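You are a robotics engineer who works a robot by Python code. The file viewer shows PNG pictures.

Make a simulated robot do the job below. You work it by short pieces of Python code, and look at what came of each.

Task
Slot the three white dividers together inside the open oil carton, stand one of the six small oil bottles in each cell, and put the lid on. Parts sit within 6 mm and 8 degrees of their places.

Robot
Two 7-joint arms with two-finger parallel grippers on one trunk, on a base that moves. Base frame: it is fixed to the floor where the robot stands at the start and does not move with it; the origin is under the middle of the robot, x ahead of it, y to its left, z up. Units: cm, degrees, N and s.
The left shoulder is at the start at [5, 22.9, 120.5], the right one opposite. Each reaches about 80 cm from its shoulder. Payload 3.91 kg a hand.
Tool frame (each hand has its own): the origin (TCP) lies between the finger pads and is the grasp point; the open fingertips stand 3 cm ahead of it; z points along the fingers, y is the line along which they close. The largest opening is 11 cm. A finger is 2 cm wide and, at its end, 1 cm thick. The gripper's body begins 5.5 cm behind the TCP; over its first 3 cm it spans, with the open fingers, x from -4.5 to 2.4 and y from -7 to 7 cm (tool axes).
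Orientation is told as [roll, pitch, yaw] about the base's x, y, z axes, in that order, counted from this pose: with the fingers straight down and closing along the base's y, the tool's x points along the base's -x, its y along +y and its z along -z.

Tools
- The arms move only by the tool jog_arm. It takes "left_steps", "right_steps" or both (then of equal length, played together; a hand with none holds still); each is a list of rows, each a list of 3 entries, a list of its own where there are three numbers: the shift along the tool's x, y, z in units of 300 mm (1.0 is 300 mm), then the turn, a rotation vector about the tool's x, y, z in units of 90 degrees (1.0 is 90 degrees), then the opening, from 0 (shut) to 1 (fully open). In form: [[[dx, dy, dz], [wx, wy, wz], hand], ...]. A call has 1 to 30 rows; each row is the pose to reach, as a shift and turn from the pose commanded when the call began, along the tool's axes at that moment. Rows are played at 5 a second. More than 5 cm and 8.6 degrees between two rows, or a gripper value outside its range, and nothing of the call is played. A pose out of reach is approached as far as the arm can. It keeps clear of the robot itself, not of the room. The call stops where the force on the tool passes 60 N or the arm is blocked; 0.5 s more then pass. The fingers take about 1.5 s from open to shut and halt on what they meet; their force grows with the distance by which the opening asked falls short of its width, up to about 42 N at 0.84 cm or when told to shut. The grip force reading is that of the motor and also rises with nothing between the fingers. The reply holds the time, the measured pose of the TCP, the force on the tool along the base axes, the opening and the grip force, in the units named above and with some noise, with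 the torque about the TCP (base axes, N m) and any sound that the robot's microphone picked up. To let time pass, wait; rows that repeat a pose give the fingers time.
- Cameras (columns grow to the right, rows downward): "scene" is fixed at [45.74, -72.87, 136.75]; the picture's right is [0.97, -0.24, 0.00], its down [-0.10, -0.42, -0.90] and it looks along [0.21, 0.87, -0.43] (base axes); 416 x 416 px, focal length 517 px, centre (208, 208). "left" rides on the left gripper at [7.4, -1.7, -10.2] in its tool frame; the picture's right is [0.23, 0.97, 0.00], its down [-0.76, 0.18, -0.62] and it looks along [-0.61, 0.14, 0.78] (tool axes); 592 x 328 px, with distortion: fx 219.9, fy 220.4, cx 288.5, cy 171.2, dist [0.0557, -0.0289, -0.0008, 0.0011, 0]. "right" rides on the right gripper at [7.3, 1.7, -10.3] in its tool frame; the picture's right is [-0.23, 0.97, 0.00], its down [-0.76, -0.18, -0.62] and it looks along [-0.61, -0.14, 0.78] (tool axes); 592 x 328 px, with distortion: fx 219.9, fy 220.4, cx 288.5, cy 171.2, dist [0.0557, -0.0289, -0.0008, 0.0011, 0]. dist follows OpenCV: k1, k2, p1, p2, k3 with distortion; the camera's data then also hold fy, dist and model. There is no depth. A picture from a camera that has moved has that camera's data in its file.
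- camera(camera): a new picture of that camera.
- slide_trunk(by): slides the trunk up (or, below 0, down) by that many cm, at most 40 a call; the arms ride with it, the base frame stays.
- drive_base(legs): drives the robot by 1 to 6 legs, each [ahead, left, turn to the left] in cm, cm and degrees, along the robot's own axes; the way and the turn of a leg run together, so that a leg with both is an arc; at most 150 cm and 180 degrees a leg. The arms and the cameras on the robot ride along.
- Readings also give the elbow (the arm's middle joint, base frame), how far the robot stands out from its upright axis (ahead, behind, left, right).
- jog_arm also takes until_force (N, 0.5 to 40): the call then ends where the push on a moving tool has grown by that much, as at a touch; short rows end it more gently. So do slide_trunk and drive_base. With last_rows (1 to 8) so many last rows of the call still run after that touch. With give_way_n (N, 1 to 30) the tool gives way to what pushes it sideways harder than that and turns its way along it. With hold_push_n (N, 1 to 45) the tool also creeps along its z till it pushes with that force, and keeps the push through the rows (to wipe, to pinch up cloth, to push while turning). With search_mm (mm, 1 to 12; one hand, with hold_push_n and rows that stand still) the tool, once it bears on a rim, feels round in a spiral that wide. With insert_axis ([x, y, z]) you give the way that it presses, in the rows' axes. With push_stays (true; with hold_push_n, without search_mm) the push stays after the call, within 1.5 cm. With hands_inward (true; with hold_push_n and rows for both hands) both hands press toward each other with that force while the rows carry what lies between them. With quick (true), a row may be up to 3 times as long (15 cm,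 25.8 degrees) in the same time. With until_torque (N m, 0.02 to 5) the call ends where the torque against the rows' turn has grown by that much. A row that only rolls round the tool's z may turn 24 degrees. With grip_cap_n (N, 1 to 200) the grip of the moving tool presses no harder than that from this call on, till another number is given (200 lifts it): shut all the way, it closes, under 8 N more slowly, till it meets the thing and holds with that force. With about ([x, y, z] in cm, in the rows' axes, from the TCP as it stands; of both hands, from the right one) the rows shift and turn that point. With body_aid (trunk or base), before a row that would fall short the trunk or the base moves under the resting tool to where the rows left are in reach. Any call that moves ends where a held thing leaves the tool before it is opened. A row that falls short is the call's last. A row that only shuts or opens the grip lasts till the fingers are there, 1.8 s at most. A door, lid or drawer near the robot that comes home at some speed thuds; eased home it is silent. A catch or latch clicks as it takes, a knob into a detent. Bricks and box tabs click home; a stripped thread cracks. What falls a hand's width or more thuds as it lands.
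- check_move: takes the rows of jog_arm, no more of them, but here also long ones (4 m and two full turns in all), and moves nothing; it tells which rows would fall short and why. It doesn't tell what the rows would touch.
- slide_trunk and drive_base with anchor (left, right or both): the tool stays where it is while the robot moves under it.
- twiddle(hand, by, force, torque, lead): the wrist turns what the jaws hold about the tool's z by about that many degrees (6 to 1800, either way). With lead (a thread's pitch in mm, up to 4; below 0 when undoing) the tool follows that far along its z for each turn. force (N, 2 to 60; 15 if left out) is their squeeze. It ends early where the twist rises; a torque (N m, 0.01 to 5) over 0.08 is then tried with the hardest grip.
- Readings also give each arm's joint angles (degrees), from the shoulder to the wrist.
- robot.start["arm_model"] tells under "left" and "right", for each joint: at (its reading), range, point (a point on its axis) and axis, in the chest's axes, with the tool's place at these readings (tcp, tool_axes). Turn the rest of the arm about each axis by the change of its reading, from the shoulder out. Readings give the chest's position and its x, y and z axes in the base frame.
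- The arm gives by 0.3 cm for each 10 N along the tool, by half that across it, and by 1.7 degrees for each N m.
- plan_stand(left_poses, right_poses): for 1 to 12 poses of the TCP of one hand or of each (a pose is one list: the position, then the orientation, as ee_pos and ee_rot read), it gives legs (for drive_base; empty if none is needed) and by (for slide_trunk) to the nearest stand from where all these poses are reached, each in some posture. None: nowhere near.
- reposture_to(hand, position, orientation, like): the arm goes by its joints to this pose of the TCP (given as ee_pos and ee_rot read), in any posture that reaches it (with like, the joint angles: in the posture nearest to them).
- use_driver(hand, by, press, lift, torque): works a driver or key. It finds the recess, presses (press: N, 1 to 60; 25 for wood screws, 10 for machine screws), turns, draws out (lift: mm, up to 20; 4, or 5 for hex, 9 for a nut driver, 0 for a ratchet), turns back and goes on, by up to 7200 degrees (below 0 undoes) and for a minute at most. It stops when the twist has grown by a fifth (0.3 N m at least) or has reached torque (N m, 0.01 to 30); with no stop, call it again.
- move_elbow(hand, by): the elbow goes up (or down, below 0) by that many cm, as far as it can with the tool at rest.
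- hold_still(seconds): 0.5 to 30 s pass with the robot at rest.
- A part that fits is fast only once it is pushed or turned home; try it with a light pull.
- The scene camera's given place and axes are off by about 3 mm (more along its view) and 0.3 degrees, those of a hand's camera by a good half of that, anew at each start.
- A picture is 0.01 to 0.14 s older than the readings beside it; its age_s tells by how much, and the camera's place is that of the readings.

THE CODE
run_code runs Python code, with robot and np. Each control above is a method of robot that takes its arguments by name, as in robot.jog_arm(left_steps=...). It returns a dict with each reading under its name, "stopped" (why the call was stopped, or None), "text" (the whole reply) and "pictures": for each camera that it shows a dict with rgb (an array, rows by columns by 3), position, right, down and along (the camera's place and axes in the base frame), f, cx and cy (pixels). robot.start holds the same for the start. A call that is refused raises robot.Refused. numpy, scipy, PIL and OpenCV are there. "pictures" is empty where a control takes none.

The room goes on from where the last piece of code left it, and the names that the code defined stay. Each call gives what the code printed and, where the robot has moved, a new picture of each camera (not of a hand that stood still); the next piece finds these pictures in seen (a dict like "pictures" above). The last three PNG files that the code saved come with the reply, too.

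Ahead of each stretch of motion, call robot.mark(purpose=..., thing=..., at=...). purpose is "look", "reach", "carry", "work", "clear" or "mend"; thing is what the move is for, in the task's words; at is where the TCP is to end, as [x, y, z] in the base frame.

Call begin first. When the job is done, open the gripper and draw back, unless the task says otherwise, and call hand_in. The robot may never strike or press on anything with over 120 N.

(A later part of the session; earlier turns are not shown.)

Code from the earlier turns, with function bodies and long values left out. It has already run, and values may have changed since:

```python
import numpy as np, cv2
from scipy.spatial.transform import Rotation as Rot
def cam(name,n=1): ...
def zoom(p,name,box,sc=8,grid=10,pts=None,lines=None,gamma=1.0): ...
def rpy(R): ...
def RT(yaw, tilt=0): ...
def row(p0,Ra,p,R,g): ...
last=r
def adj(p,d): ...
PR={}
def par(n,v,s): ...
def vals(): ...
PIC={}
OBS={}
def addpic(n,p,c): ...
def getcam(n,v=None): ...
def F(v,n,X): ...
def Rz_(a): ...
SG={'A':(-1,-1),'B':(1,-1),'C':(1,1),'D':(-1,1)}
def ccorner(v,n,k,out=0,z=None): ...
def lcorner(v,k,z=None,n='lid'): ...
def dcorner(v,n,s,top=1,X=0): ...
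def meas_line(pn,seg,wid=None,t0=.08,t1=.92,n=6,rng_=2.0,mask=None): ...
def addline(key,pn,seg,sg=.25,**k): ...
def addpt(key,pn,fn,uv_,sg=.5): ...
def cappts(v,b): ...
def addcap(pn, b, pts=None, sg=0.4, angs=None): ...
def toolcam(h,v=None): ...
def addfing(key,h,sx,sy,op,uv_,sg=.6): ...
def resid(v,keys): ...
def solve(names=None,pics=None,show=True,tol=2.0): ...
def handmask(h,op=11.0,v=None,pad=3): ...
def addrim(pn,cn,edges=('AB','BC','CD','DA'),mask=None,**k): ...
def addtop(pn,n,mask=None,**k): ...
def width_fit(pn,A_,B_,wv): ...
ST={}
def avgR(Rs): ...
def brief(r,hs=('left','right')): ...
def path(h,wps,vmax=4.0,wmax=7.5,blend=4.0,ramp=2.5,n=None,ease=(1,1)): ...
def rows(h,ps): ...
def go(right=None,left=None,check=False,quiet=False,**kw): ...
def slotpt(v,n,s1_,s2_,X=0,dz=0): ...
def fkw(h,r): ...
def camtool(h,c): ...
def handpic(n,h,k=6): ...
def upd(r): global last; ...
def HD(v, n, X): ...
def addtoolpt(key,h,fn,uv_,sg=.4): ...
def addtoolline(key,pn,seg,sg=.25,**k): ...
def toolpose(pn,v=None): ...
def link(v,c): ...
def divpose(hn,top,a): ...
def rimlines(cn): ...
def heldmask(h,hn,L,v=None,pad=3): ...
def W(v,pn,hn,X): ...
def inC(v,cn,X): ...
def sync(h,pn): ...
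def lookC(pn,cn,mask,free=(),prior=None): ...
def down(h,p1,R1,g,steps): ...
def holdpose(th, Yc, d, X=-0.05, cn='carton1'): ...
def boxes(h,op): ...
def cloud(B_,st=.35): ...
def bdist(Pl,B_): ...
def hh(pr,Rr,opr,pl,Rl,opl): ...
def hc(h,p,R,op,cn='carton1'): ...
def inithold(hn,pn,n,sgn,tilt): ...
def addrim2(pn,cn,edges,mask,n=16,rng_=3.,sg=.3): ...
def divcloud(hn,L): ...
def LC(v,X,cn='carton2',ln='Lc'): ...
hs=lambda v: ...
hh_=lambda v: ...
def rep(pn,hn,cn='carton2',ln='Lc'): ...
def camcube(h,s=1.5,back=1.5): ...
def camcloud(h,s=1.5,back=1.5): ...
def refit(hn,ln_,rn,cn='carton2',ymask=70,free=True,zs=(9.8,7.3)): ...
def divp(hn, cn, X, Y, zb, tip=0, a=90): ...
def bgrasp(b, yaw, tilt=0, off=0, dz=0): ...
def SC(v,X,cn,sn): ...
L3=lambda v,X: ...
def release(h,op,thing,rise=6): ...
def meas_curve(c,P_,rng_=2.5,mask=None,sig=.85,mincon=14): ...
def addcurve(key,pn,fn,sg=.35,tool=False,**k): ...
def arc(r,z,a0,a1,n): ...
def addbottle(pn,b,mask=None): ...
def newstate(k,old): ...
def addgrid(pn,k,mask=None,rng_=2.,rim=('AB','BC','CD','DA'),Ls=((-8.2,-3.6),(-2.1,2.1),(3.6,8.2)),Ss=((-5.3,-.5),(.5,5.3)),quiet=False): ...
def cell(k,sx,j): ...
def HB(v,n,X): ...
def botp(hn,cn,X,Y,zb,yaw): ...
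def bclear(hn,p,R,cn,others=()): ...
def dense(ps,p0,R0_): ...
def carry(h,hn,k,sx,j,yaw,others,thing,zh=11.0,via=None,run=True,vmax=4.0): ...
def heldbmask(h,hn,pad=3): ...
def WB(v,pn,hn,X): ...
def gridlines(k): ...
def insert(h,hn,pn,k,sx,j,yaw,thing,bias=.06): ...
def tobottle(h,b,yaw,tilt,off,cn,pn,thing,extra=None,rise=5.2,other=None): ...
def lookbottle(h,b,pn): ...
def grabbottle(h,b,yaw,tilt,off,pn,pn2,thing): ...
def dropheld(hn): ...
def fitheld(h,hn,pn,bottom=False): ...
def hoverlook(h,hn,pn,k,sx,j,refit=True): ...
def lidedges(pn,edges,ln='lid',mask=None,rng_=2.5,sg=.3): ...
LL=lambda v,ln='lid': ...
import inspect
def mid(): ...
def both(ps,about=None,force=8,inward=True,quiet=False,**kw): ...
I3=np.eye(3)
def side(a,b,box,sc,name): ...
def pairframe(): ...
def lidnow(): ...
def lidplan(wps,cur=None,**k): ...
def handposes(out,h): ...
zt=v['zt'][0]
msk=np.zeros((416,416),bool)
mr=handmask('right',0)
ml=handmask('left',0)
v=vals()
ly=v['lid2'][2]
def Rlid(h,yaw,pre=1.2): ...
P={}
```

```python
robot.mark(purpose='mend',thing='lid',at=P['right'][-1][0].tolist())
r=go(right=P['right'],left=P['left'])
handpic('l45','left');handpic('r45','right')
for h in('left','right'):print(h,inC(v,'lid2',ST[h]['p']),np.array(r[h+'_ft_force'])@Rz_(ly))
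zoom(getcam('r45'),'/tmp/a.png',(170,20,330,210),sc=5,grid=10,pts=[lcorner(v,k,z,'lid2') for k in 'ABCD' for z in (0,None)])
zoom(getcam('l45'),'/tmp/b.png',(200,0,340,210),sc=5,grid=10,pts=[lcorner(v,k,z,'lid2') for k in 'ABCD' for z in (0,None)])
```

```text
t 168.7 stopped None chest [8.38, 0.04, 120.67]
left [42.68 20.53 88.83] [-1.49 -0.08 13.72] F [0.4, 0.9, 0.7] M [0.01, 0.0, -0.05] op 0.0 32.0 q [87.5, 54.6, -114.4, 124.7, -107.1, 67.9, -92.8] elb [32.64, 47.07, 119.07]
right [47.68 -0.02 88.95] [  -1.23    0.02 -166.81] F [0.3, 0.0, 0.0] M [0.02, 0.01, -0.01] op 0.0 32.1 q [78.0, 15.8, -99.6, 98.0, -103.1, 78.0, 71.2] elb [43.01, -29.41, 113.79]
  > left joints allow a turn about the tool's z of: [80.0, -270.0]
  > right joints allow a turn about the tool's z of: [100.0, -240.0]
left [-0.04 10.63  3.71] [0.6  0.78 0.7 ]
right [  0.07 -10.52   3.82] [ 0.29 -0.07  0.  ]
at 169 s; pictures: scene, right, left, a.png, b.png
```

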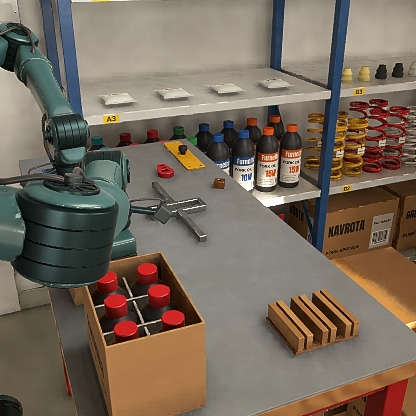

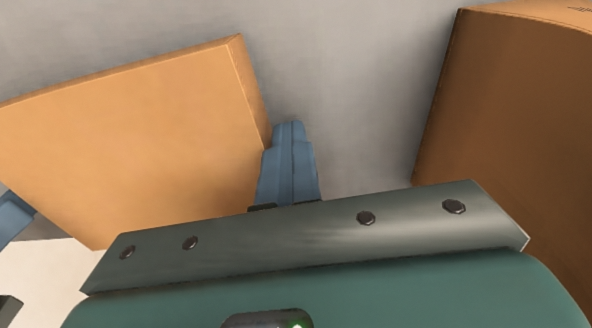

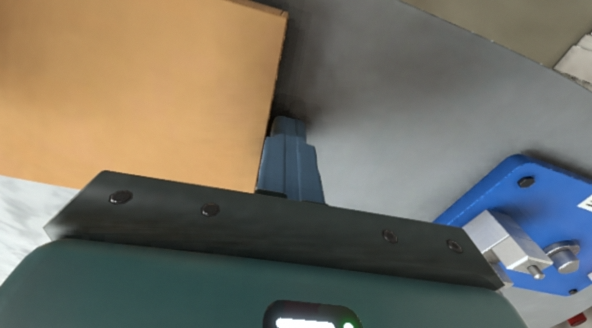

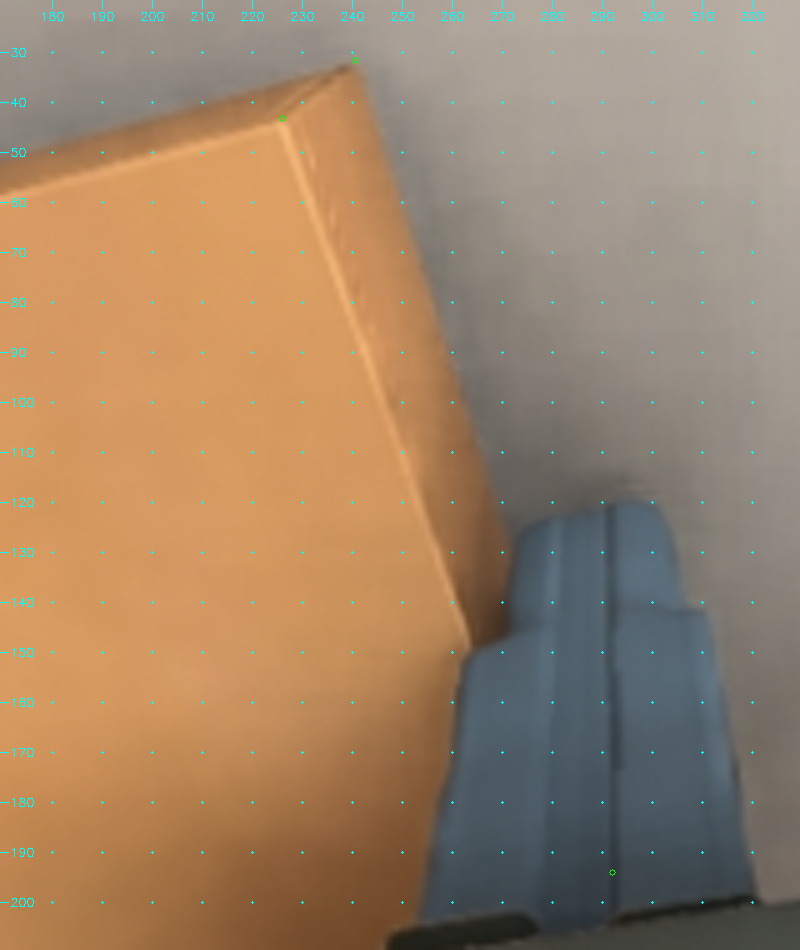

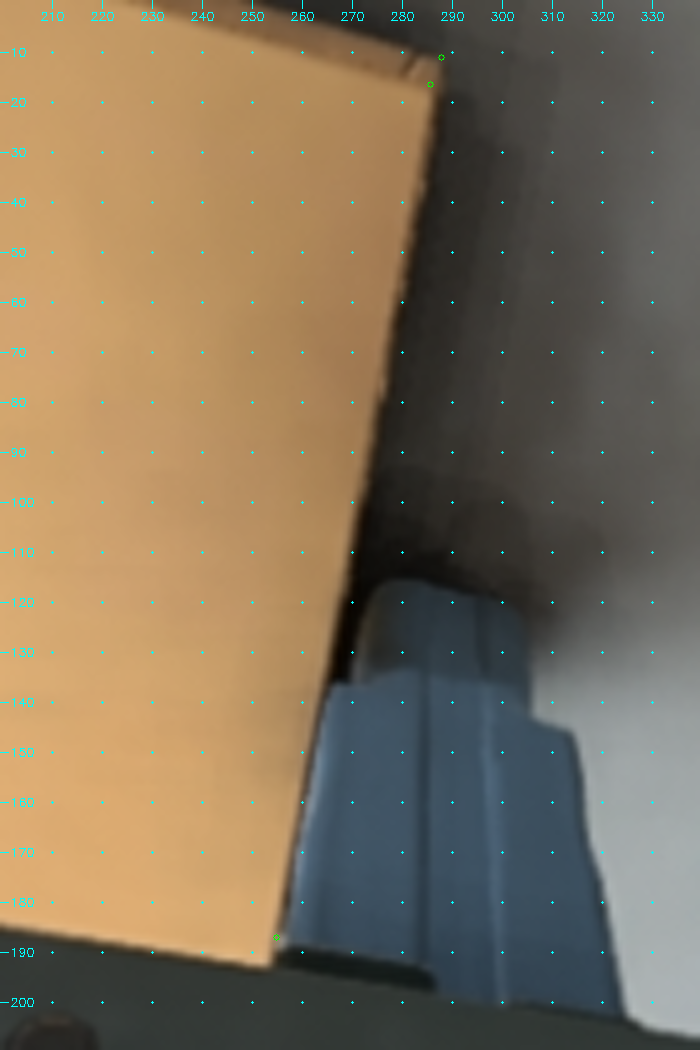

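```python
def sq(r):
    Y=ST['left']['p']-ST['right']['p'];Y/=np.linalg.norm(Y)
    f=lambda h:np.array(r.get(h+'_mean force') or r[h+'_ft_force'],float)
    return float((f('left')-f('right'))@Y/2)
robot.mark(purpose='mend',thing='lid',at=F(v,'lid2',[0,-10.1,3.8]).tolist())
r=go(right=path('right',[(F(v,'lid2',[0.02,-9.8,3.8]),None,0)],n=5,ease=(0,1)),left=path('left',[(F(v,'lid2',[0.0,9.8,3.8]),None,0)],n=5,ease=(0,1)))
for h in('left','right'):print(h,inC(v,'lid2',ST[h]['p']),np.array(r[h+'_ft_force'])@Rz_(ly))
print(sq(r))
```

```text
t 169.9 stopped None chest [8.36, 0.03, 120.67]
left [42.78 19.95 88.99] [-0.94  0.02 13.77] F [-2.4, 7.1, 0.6] M [0.15, 0.01, -0.01] op 0.0 32.0 q [87.4, 53.1, -114.0, 124.3, -106.7, 68.7, -91.7] elb [33.15, 46.66, 118.6]
right [47.67  0.26 88.94] [  -0.66    0.   -167.  ] F [1.5, -8.2, 1.9] M [-0.15, -0.03, 0.04] op 0.0 32.5 q [78.0, 15.0, -99.6, 97.6, -103.2, 78.6, 71.8] elb [43.04, -28.74, 113.96]
  > left joints allow a turn about the tool's z of: [80.0, -270.0]
  > right joints allow a turn about the tool's z of: [100.0, -240.0]
left [-0.08 10.04  3.86] [-0.69  7.46  0.6 ]
right [  0.12 -10.24   3.81] [-0.44 -8.32  1.9 ]
7.89296474663705
at 170 s; pictures: scene, right, left
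```

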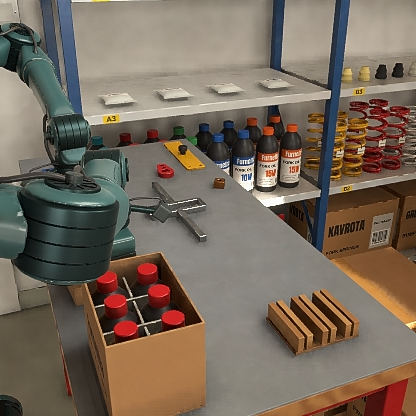

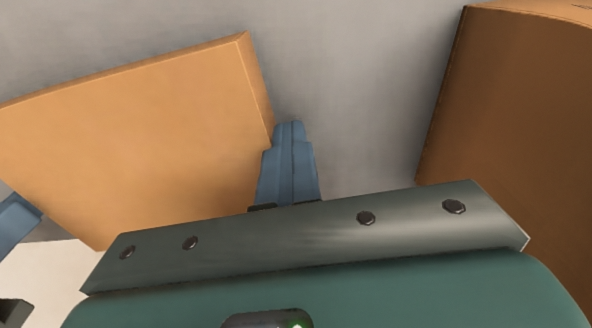

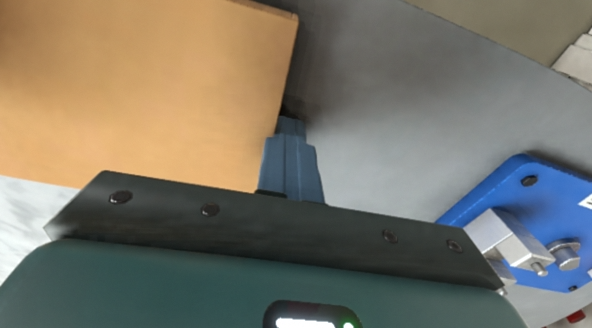

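```python
CMD={'left':[F(v,'lid2',[0.0,9.8,3.8]),avgR([Rlid('left',ly),PIC['l45'][0]['tool'][1]])],
     'right':[F(v,'lid2',[0.02,-9.8,3.8]),avgR([Rlid('right',ly),PIC['r45'][0]['tool'][1]])]}
handpic('l46','left');handpic('r46','right')
def carry(out,M=None,comp=None,extra=None,check=False,quiet=False,**kw):
    """out: [(shift of M, Q)], comp: per-row extra inward shift of each hand, extra: {h:[per-row world shift]}"""
    M=mid() if M is None else M;a={};fin={};n=len(out)
    Y=CMD['left'][0]-CMD['right'][0];Y/=np.linalg.norm(Y)
    for h,s in(('left',-1),('right',1)):
        p0,Ra=CMD[h];rs=[]
        for i,(d,Q) in enumerate(out):
            c=0 if comp is None else comp[i]
            p=M+d+Q@(p0+s*c*Y-M)+(0 if not extra or h not in extra else extra[h][i]);R=Q@Ra
            rs.append(row(p0,Ra,p,R,0))
        a[h+'_steps']=rs;fin[h]=[p,R]
    if check:print(robot.check_move(**a)['text']);return
    b={h:(ST[h]['p'].copy(),ST[h]['R'].copy()) for h in CMD}
    r=robot.jog_arm(**a,**kw);upd(r)
    if r['stopped'] is None:CMD.update(fin)
    else:
        for h in CMD:
            CMD[h]=[CMD[h][0]+ST[h]['p']-b[h][0],ST[h]['R']@b[h][1].T@CMD[h][1]]
        print('STOPPED: commanded pose re-estimated')
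    if not quiet:brief(r)
    print('squeeze',round(sq(r),1),'span',round(np.linalg.norm(ST['left']['p']-ST['right']['p']),2))
    return r
robot.mark(purpose='carry',thing='lid',at=F(v,'carton7',[0,-10.1,18.0]).tolist())
zs=[0,0,0.05,0.3,0.9,1.7,2.5,3.3,3.8,4.0]
r=carry([(np.array([0.02*z,-0.08*z,z]),I3) for z in zs],comp=[.2,.4,.55]+[.55]*7)
for h in('left','right'):print(h,inC(v,'lid2',ST[h]['p']),np.array(r[h+'_ft_force'])@Rz_(ly))
```

```text
t 172.3 stopped None chest [8.47, -0.01, 120.48]
left [42.83 19.55 92.94] [-0.09  0.11 14.01] F [-5.2, 21.9, 0.5] M [0.29, 0.05, 0.0] op 0.0 32.3 q [93.3, 53.2, -112.2, 126.8, -100.3, 73.1, -91.3] elb [33.46, 46.52, 120.64]
right [47.79  0.08 92.89] [   0.21   -0.05 -167.18] F [5.2, -21.2, -0.1] M [-0.29, -0.05, 0.05] op 0.0 32.0 q [81.9, 15.6, -96.6, 100.0, -99.3, 83.0, 72.6] elb [43.31, -29.37, 115.99]
  > left joints allow a turn about the tool's z of: [80.0, -260.0]
  > right joints allow a turn about the tool's z of: [100.0, -240.0]
squeeze 22.2 span 20.1
left [-0.12  9.65  7.81] [ 0.01 22.51  0.5 ]
right [  0.2  -10.45   7.76] [  0.15 -21.83  -0.1 ]
at 172 s; pictures: scene, right, left
```

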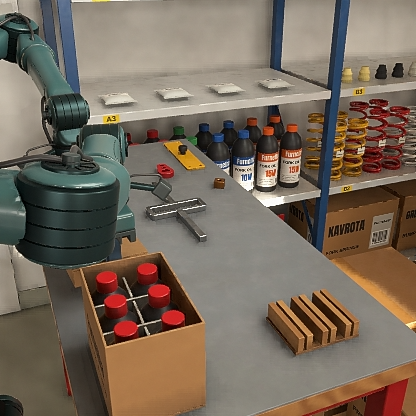

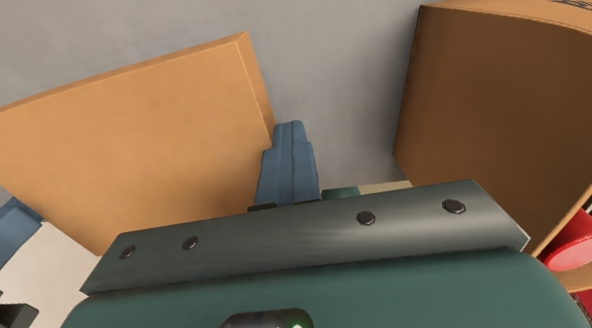

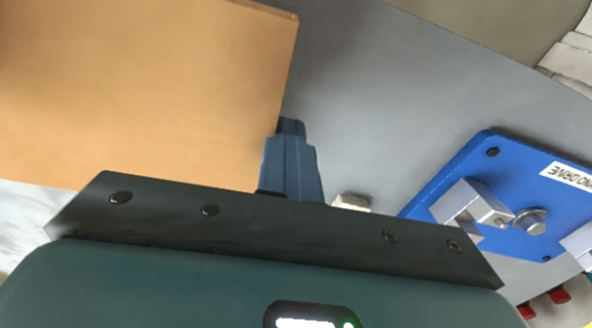

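```python
handpic('l47','left');handpic('r47','right')
pl,Rl=PIC['l46'][0]['tool'];pr,Rr=PIC['r46'][0]['tool']
Y=(pl-pr)/np.linalg.norm(pl-pr);Z=-(Rl[:,2]+Rr[:,2]);Z-=Y*(Y@Z);Z/=np.linalg.norm(Z);Rp=np.c_[np.cross(Y,Z),Y,Z];Mp=(pl+pr)/2
LIDrel=(Rp.T@(F(v,'lid2',[0,-0.1,0])-Mp),Rp.T@Rz_(ly));print(LIDrel[0],Rot.from_matrix(LIDrel[1]).as_euler('xyz',degrees=True))
p,R=lidnow();print(p,Rot.from_matrix(R).as_euler('xyz',degrees=True))
cy=v['carton7'][2]
out,ps=lidplan([([45.7,7.2,zt+15.3],Rz_(12.6)),([46.5,2.0,zt+15.3],Rz_(11.7))],vmax=1.25,blend=4,ramp=2.5)
hr,hl=handposes(out,'right'),handposes(out,'left');print(len(out))
for (p,R,_),a,b in zip(ps,hr,hl):
    cs=np.array([inC(v,'carton7',p+R@np.array([sx*6.28,-9.14,0])) for sx in(-1,1)])
    print(p.round(1),'near end Y,Z',cs[:,1].min().round(1),cs[0,2].round(1),'hc',np.round(hc('right',a[0],a[1],0,'carton7'),1))
carry(out,check=True)
side('r46','r47',(190,15,300,170),5,'/tmp/a.png');side('l46','l47',(230,0,330,170),5,'/tmp/b.png')
```

```text
[-0.02 -0.01 -3.83] [-0.13 -0.   -0.57]
[45.28  9.81 89.08] [ 0.02  0.08 13.73]
17
[45.3  9.8 89.3] near end Y,Z 18.0 4.2 hc 3.1
[45.3  9.6 90. ] near end Y,Z 17.9 4.9 hc 3.0
[45.4  9.3 91.1] near end Y,Z 17.6 6.0 hc 3.3
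[45.4  9.1 92.2] near end Y,Z 17.4 7.1 hc 4.0
[45.4  8.8 93.4] near end Y,Z 17.1 8.2 hc 4.8
[45.5  8.6 94.5] near end Y,Z 16.9 9.4 hc 5.8
[45.5  8.3 95.6] near end Y,Z 16.6 10.5 hc 6.1
[45.6  8.  96.8] near end Y,Z 16.4 11.7 hc 6.1
[45.6  7.6 98. ] near end Y,Z 16.0 12.9 hc 5.9
[45.7  7.2 98.9] near end Y,Z 15.5 13.8 hc 5.6
[45.8  6.6 99.7] near end Y,Z 14.9 14.5 hc 5.3
[ 45.9   5.9 100.2] near end Y,Z 14.2 15.0 hc 4.9
[ 46.    5.1 100.4] near end Y,Z 13.4 15.3 hc 4.4
[ 46.2   4.1 100.4] near end Y,Z 12.4 15.3 hc 3.8
[ 46.4   2.9 100.4] near end Y,Z 11.3 15.3 hc 3.2
[ 46.5   2.2 100.4] near end Y,Z 10.6 15.3 hc 3.0
[ 46.5   2.  100.4] near end Y,Z 10.4 15.3 hc 3.0
every row is in reach
at 172 s; pictures: scene, a.png, b.png
```

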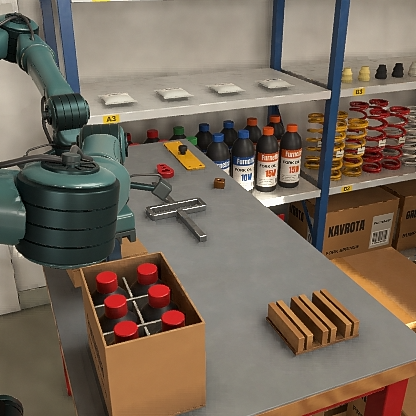

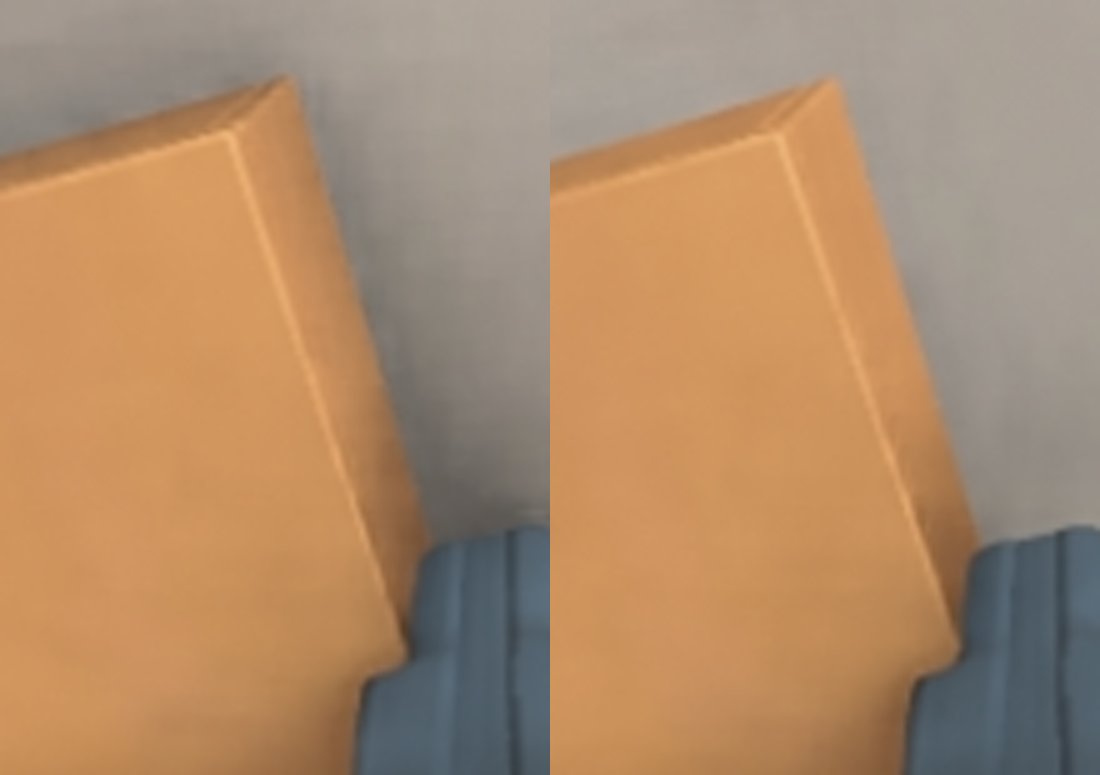

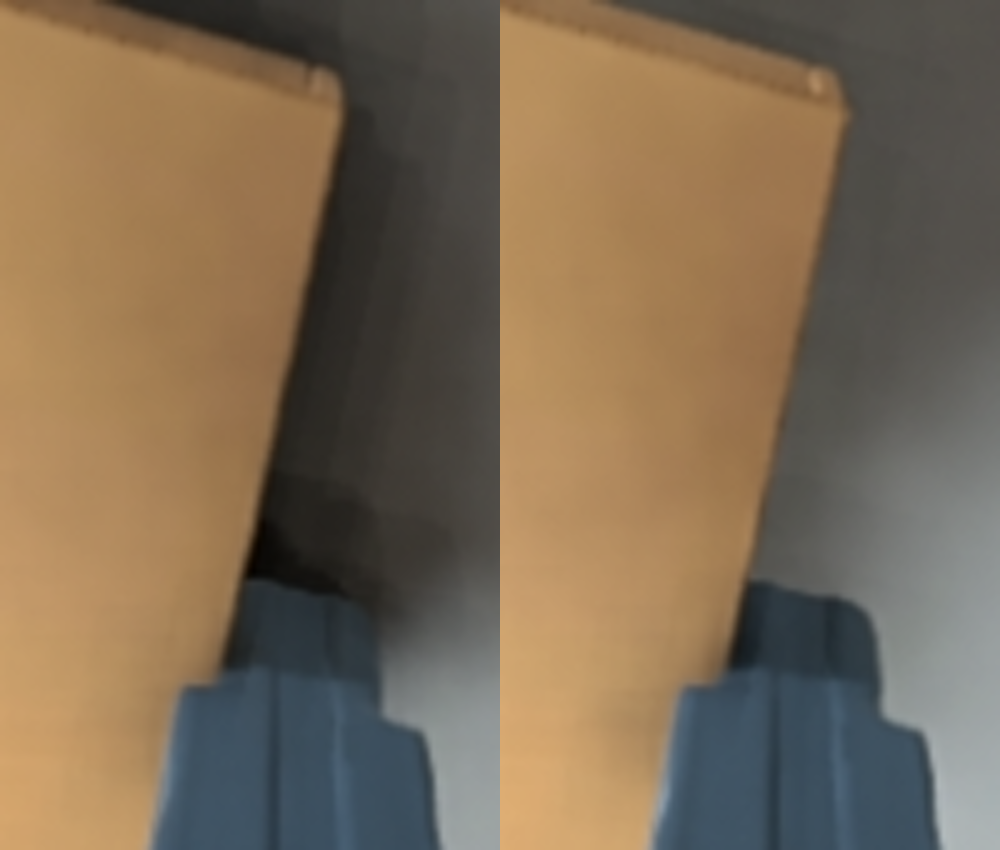

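```python
def lrep():
    p,R=lidnow();print('lid in carton frame',inC(v,'carton7',p),Rot.from_matrix(Rz_(cy).T@R).as_euler('xyz',degrees=True))
    for h in('left','right'):print(' ',h,inC(v,'carton7',ST[h]['p']),np.array(last.get(h+'_mean force') or last[h+'_ft_force'])@Rz_(cy))
r=carry(out);lrep()
s=sq(r)
if 14<s<32 and r['stopped'] is None and 'heard' not in r['text']:
    out,ps=lidplan([(F(v,'carton7',[0,3.0,15.0]),Rz_(cy+.3)),(F(v,'carton7',[0,0,14.2]),Rz_(cy))],vmax=1.25,blend=3,ramp=2.5)
    dc=np.clip((22-s)/26,-.3,.3);print(len(out),dc)
    r=carry(out,comp=np.minimum(1,np.arange(1,len(out)+1)/3)*dc);lrep()
```

```text
t 176.2 stopped None chest [8.4, -0.09, 121.13]
left [ 44.39  11.74 104.19] [ 0.23  0.18 11.84] F [-4.8, 23.0, 0.5] M [0.29, 0.09, -0.01] op 0.0 32.0 q [103.8, 38.9, -101.1, 122.0, -81.9, 82.6, -86.6] elb [38.02, 40.64, 126.83]
right [ 48.62  -7.91 104.29] [   0.18   -0.05 -169.5 ] F [4.8, -23.0, 0.0] M [-0.31, -0.07, 0.05] op 0.0 31.8 q [90.7, 30.4, -87.0, 109.7, -88.3, 93.2, 68.9] elb [41.48, -36.9, 121.69]
  > left joints allow a turn about the tool's z of: [80.0, -280.0]
  > right joints allow a turn about the tool's z of: [100.0, -240.0]
squeeze 23.5 span 20.1
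lid in carton frame [-0.64 19.8  15.28] [-0.43  0.11  3.61]
  left [-1.34 29.85 19.06] [-1.56 23.44  0.5 ]
  right [ 0.12  9.81 19.16] [  1.56 -23.44   0.  ]
19 -0.057440101786662916
t 180.5 stopped None chest [8.41, 0.03, 121.41]
left [ 48.58  -7.54 103.21] [ 0.24 -0.15  8.06] F [-3.0, 20.0, 0.0] M [0.24, 0.08, -0.03] op 0.0 31.9 q [99.2, 1.6, -98.7, 88.2, -80.6, 82.2, -86.6] elb [44.23, 21.91, 126.08]
right [ 51.25 -27.48 103.19] [  -0.24    0.29 -172.94] F [2.3, -19.5, -0.2] M [-0.29, -0.06, 0.0] op 0.0 32.0 q [87.5, 61.1, -85.5, 110.6, -90.3, 92.2, 42.4] elb [30.32, -49.18, 120.65]
  > left joints allow a turn about the tool's z of: [80.0, -280.0]
  > right joints allow a turn about the tool's z of: [130.0, -210.0]
squeeze 19.9 span 20.11
lid in carton frame [ 0.07  0.12 14.24] [-0.09 -0.22 -0.94]
  left [ 0.14 10.18 18.08] [-0.2  20.22  0.  ]
  right [ 0.01 -9.93 18.06] [ -0.43 -19.63  -0.2 ]
at 180 s; pictures: scene, right, left
```

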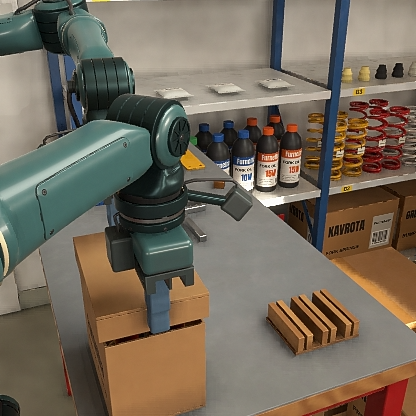

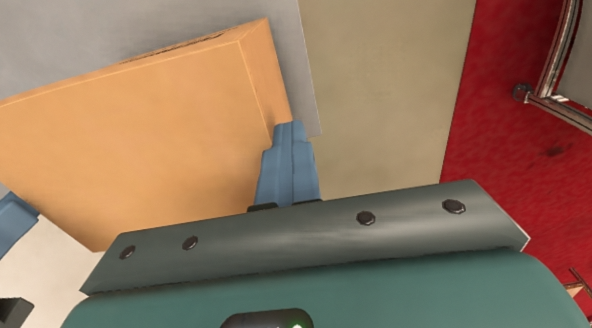

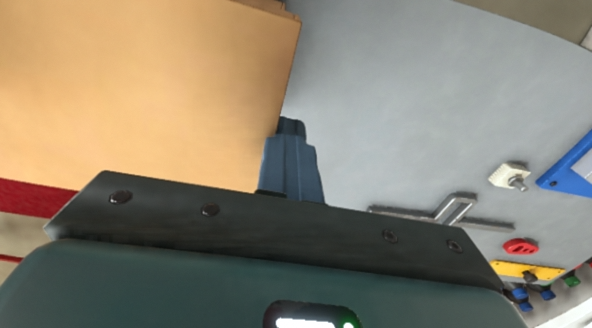

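```python
handpic('l48','left',10);handpic('r48','right',10);addpic('s48',cam('scene',12),'scene')
def L6(v,n,k,z):
    q=v[n];d=v['ldim'];Rm=Rz_(v['carton7'][2])@Rot.from_euler('xyz',q[3:],degrees=True).as_matrix()
    return F(v,'carton7',q[:3])+Rm@np.array([SG[k][0]*d[0]/2,SG[k][1]*d[1]/2,d[2] if z is None else z])
p,R=lidnow();par('lh48',np.r_[inC(v,'carton7',p),Rot.from_matrix(Rz_(cy).T@R).as_euler('xyz',degrees=True)],[.2,.2,.15,.5,.7,1])
v=vals()
def show48(n,sfx,ln,gam=1.0):
    v=vals();pts=[L6(v,ln,k,z) for k in 'ABCD' for z in(0,None)]+[ccorner(v,'carton7',k,.15) for k in 'ABCD']
    zoom(getcam('r'+sfx),'/tmp/a.png',(150,5,310,135),sc=8,grid=10,pts=pts,gamma=gam)
    zoom(getcam('l'+sfx),'/tmp/b.png',(200,0,330,130),sc=8,grid=10,pts=pts,gamma=gam)
    zoom(getcam('s'+sfx),'/tmp/c.png',(60,220,225,365),sc=7,grid=10,pts=pts,gamma=gam)
show48(0,'48','lh48')
```

```text
at 180 s; pictures: a.png, b.png, c.png
```

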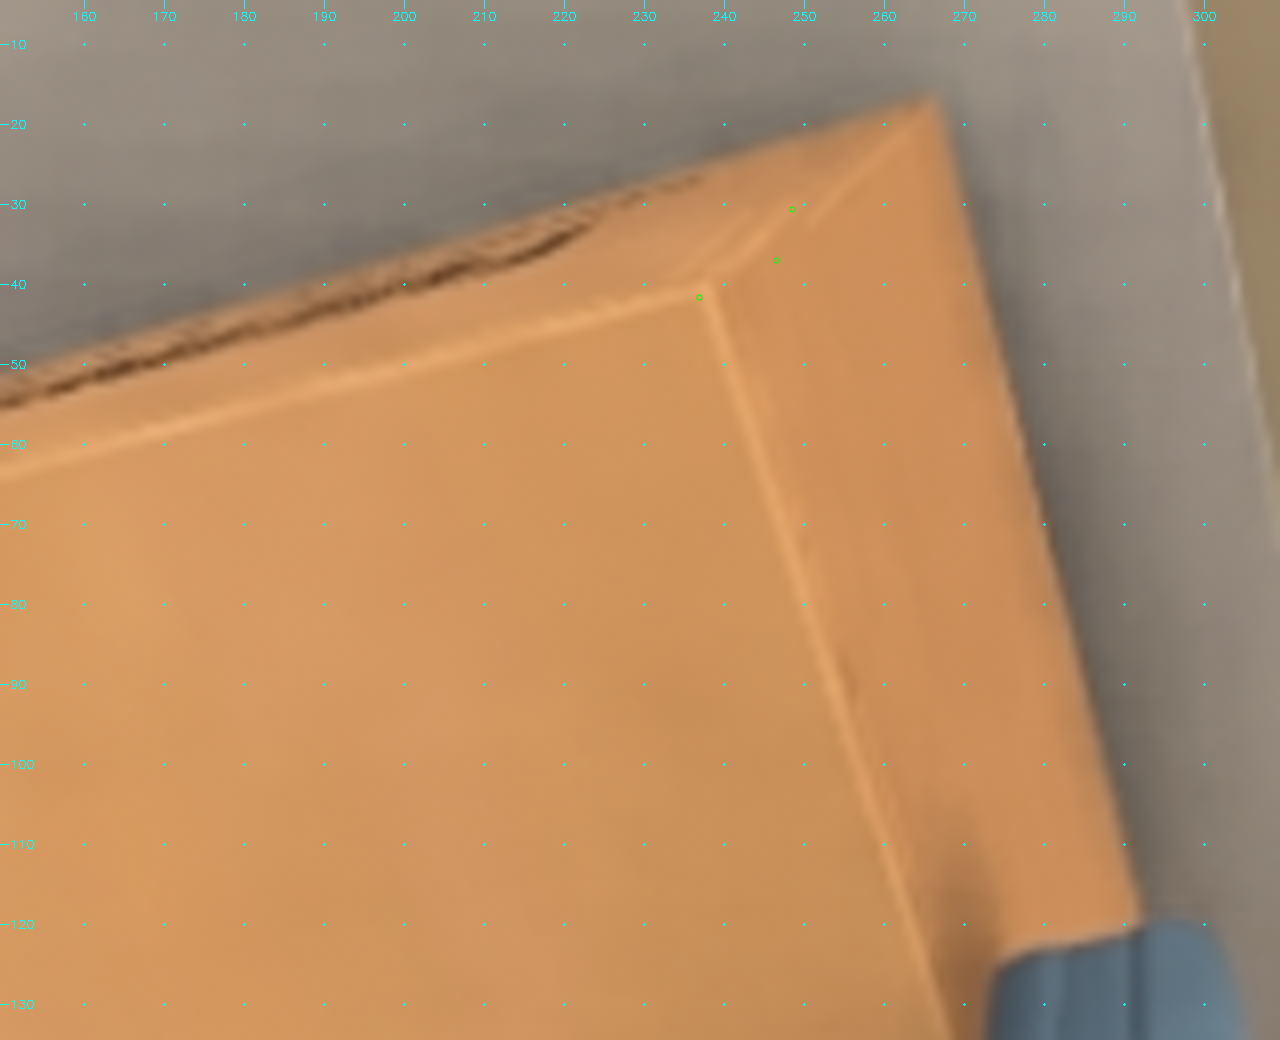

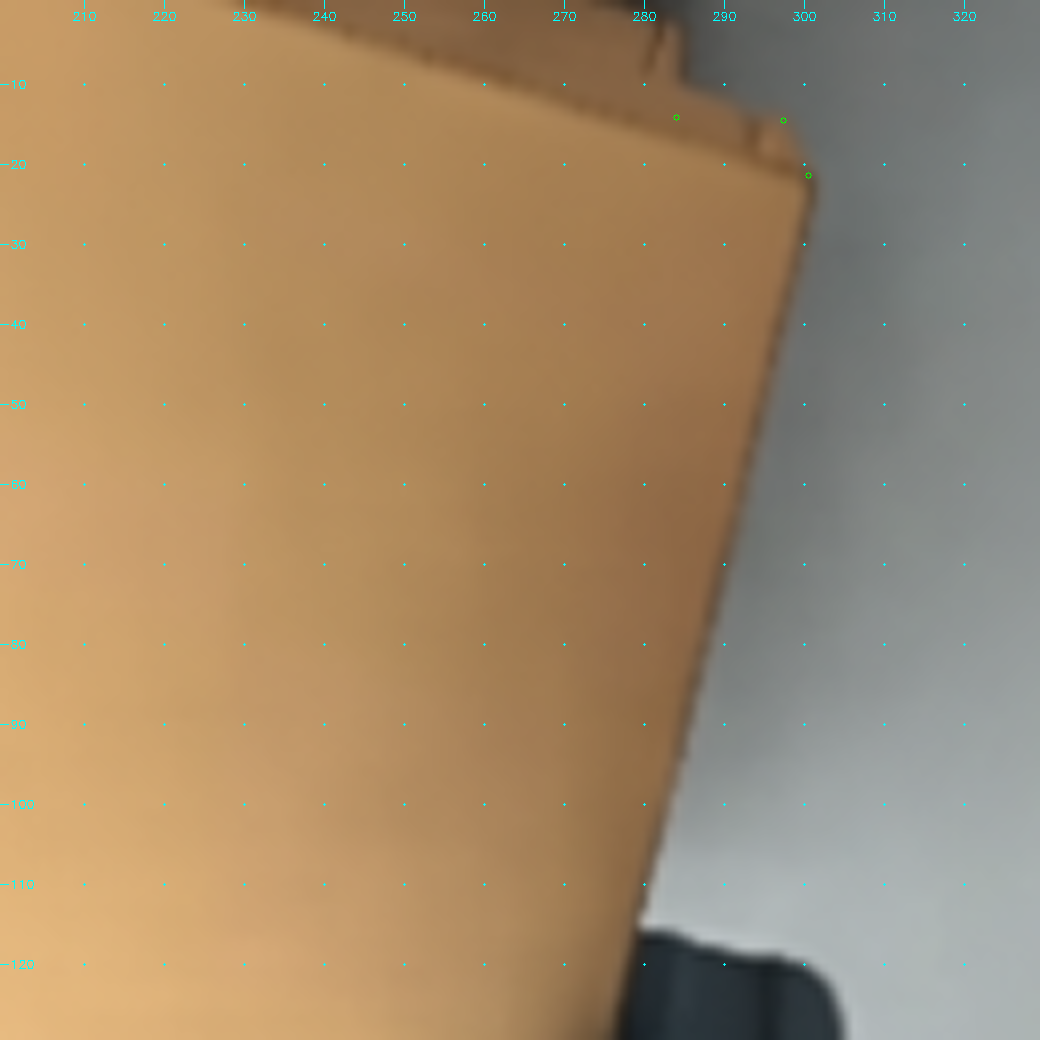

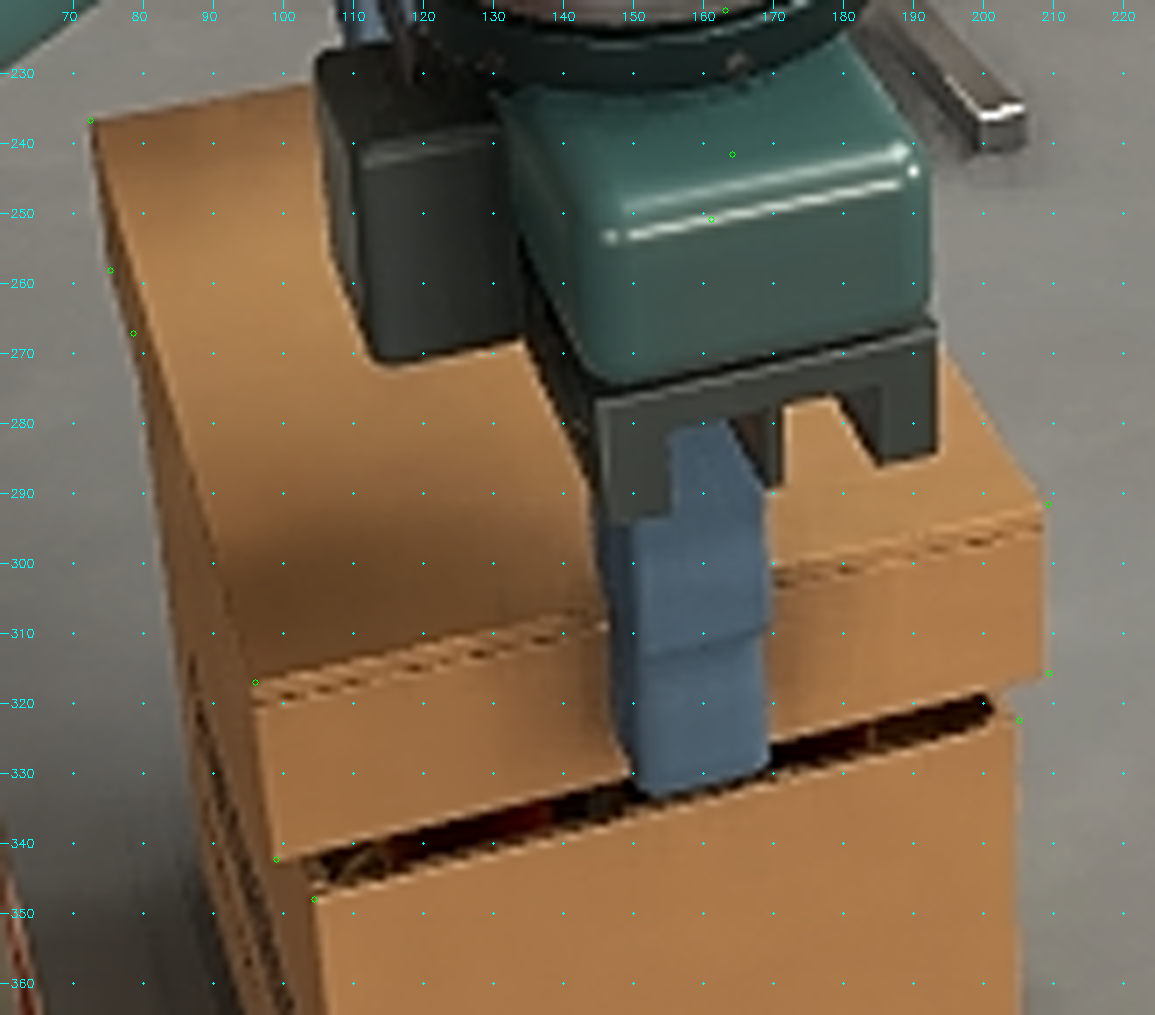

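```python
def ledge(pn,ln,e,t0=.08,t1=.92,n=6,mask=None,wid=None,rng_=2.5,sg=.3):
    if e[0]=='v': seg=lambda v:(L6(v,ln,e[1],0),L6(v,ln,e[1],None))
    else: z=0 if len(e)>2 else None;seg=lambda v:(L6(v,ln,e[0],z),L6(v,ln,e[1],z))
    print(pn,e,addline('L'+e,pn,seg,n=n,t0=t0,t1=t1,mask=mask,wid=wid,rng_=rng_,sg=sg))
def cedge(pn,e,t0=.08,t1=.92,n=6,mask=None,rng_=2.5,sg=.4,cn='carton7'):
    if e[0]=='v': seg=lambda v:(ccorner(v,cn,e[1],.15,0),ccorner(v,cn,e[1],.15))
    else: z=0 if len(e)>2 else None;seg=lambda v:(ccorner(v,cn,e[0],.15,z),ccorner(v,cn,e[1],.15,z))
    print(pn,'carton',e,addline('C'+e,pn,seg,n=n,t0=t0,t1=t1,mask=mask,rng_=rng_,sg=sg))
v=vals()
lines=lambda ln:[(L6(v,ln,a,z),L6(v,ln,b,z)) for a,b in('AB','BC','CD','DA') for z in(0,None)]+[(ccorner(v,'carton7',a,.15,0),ccorner(v,'carton7',b,.15,0)) for a,b in('AB','BC','CD','DA')]
zoom(getcam('r48'),'/tmp/a.png',(0,0,330,280),sc=4,grid=20,lines=lines('lh48'))
zoom(getcam('r48'),'/tmp/b.png',(0,0,330,280),sc=4,grid=20)
zoom(getcam('l48'),'/tmp/c.png',(0,0,330,280),sc=4,grid=20,pts=np.concatenate([np.linspace(a,b,15) for a,b in lines('lh48')[1:8:2]]))
```

```text
at 180 s; pictures: a.png, b.png, c.png
```

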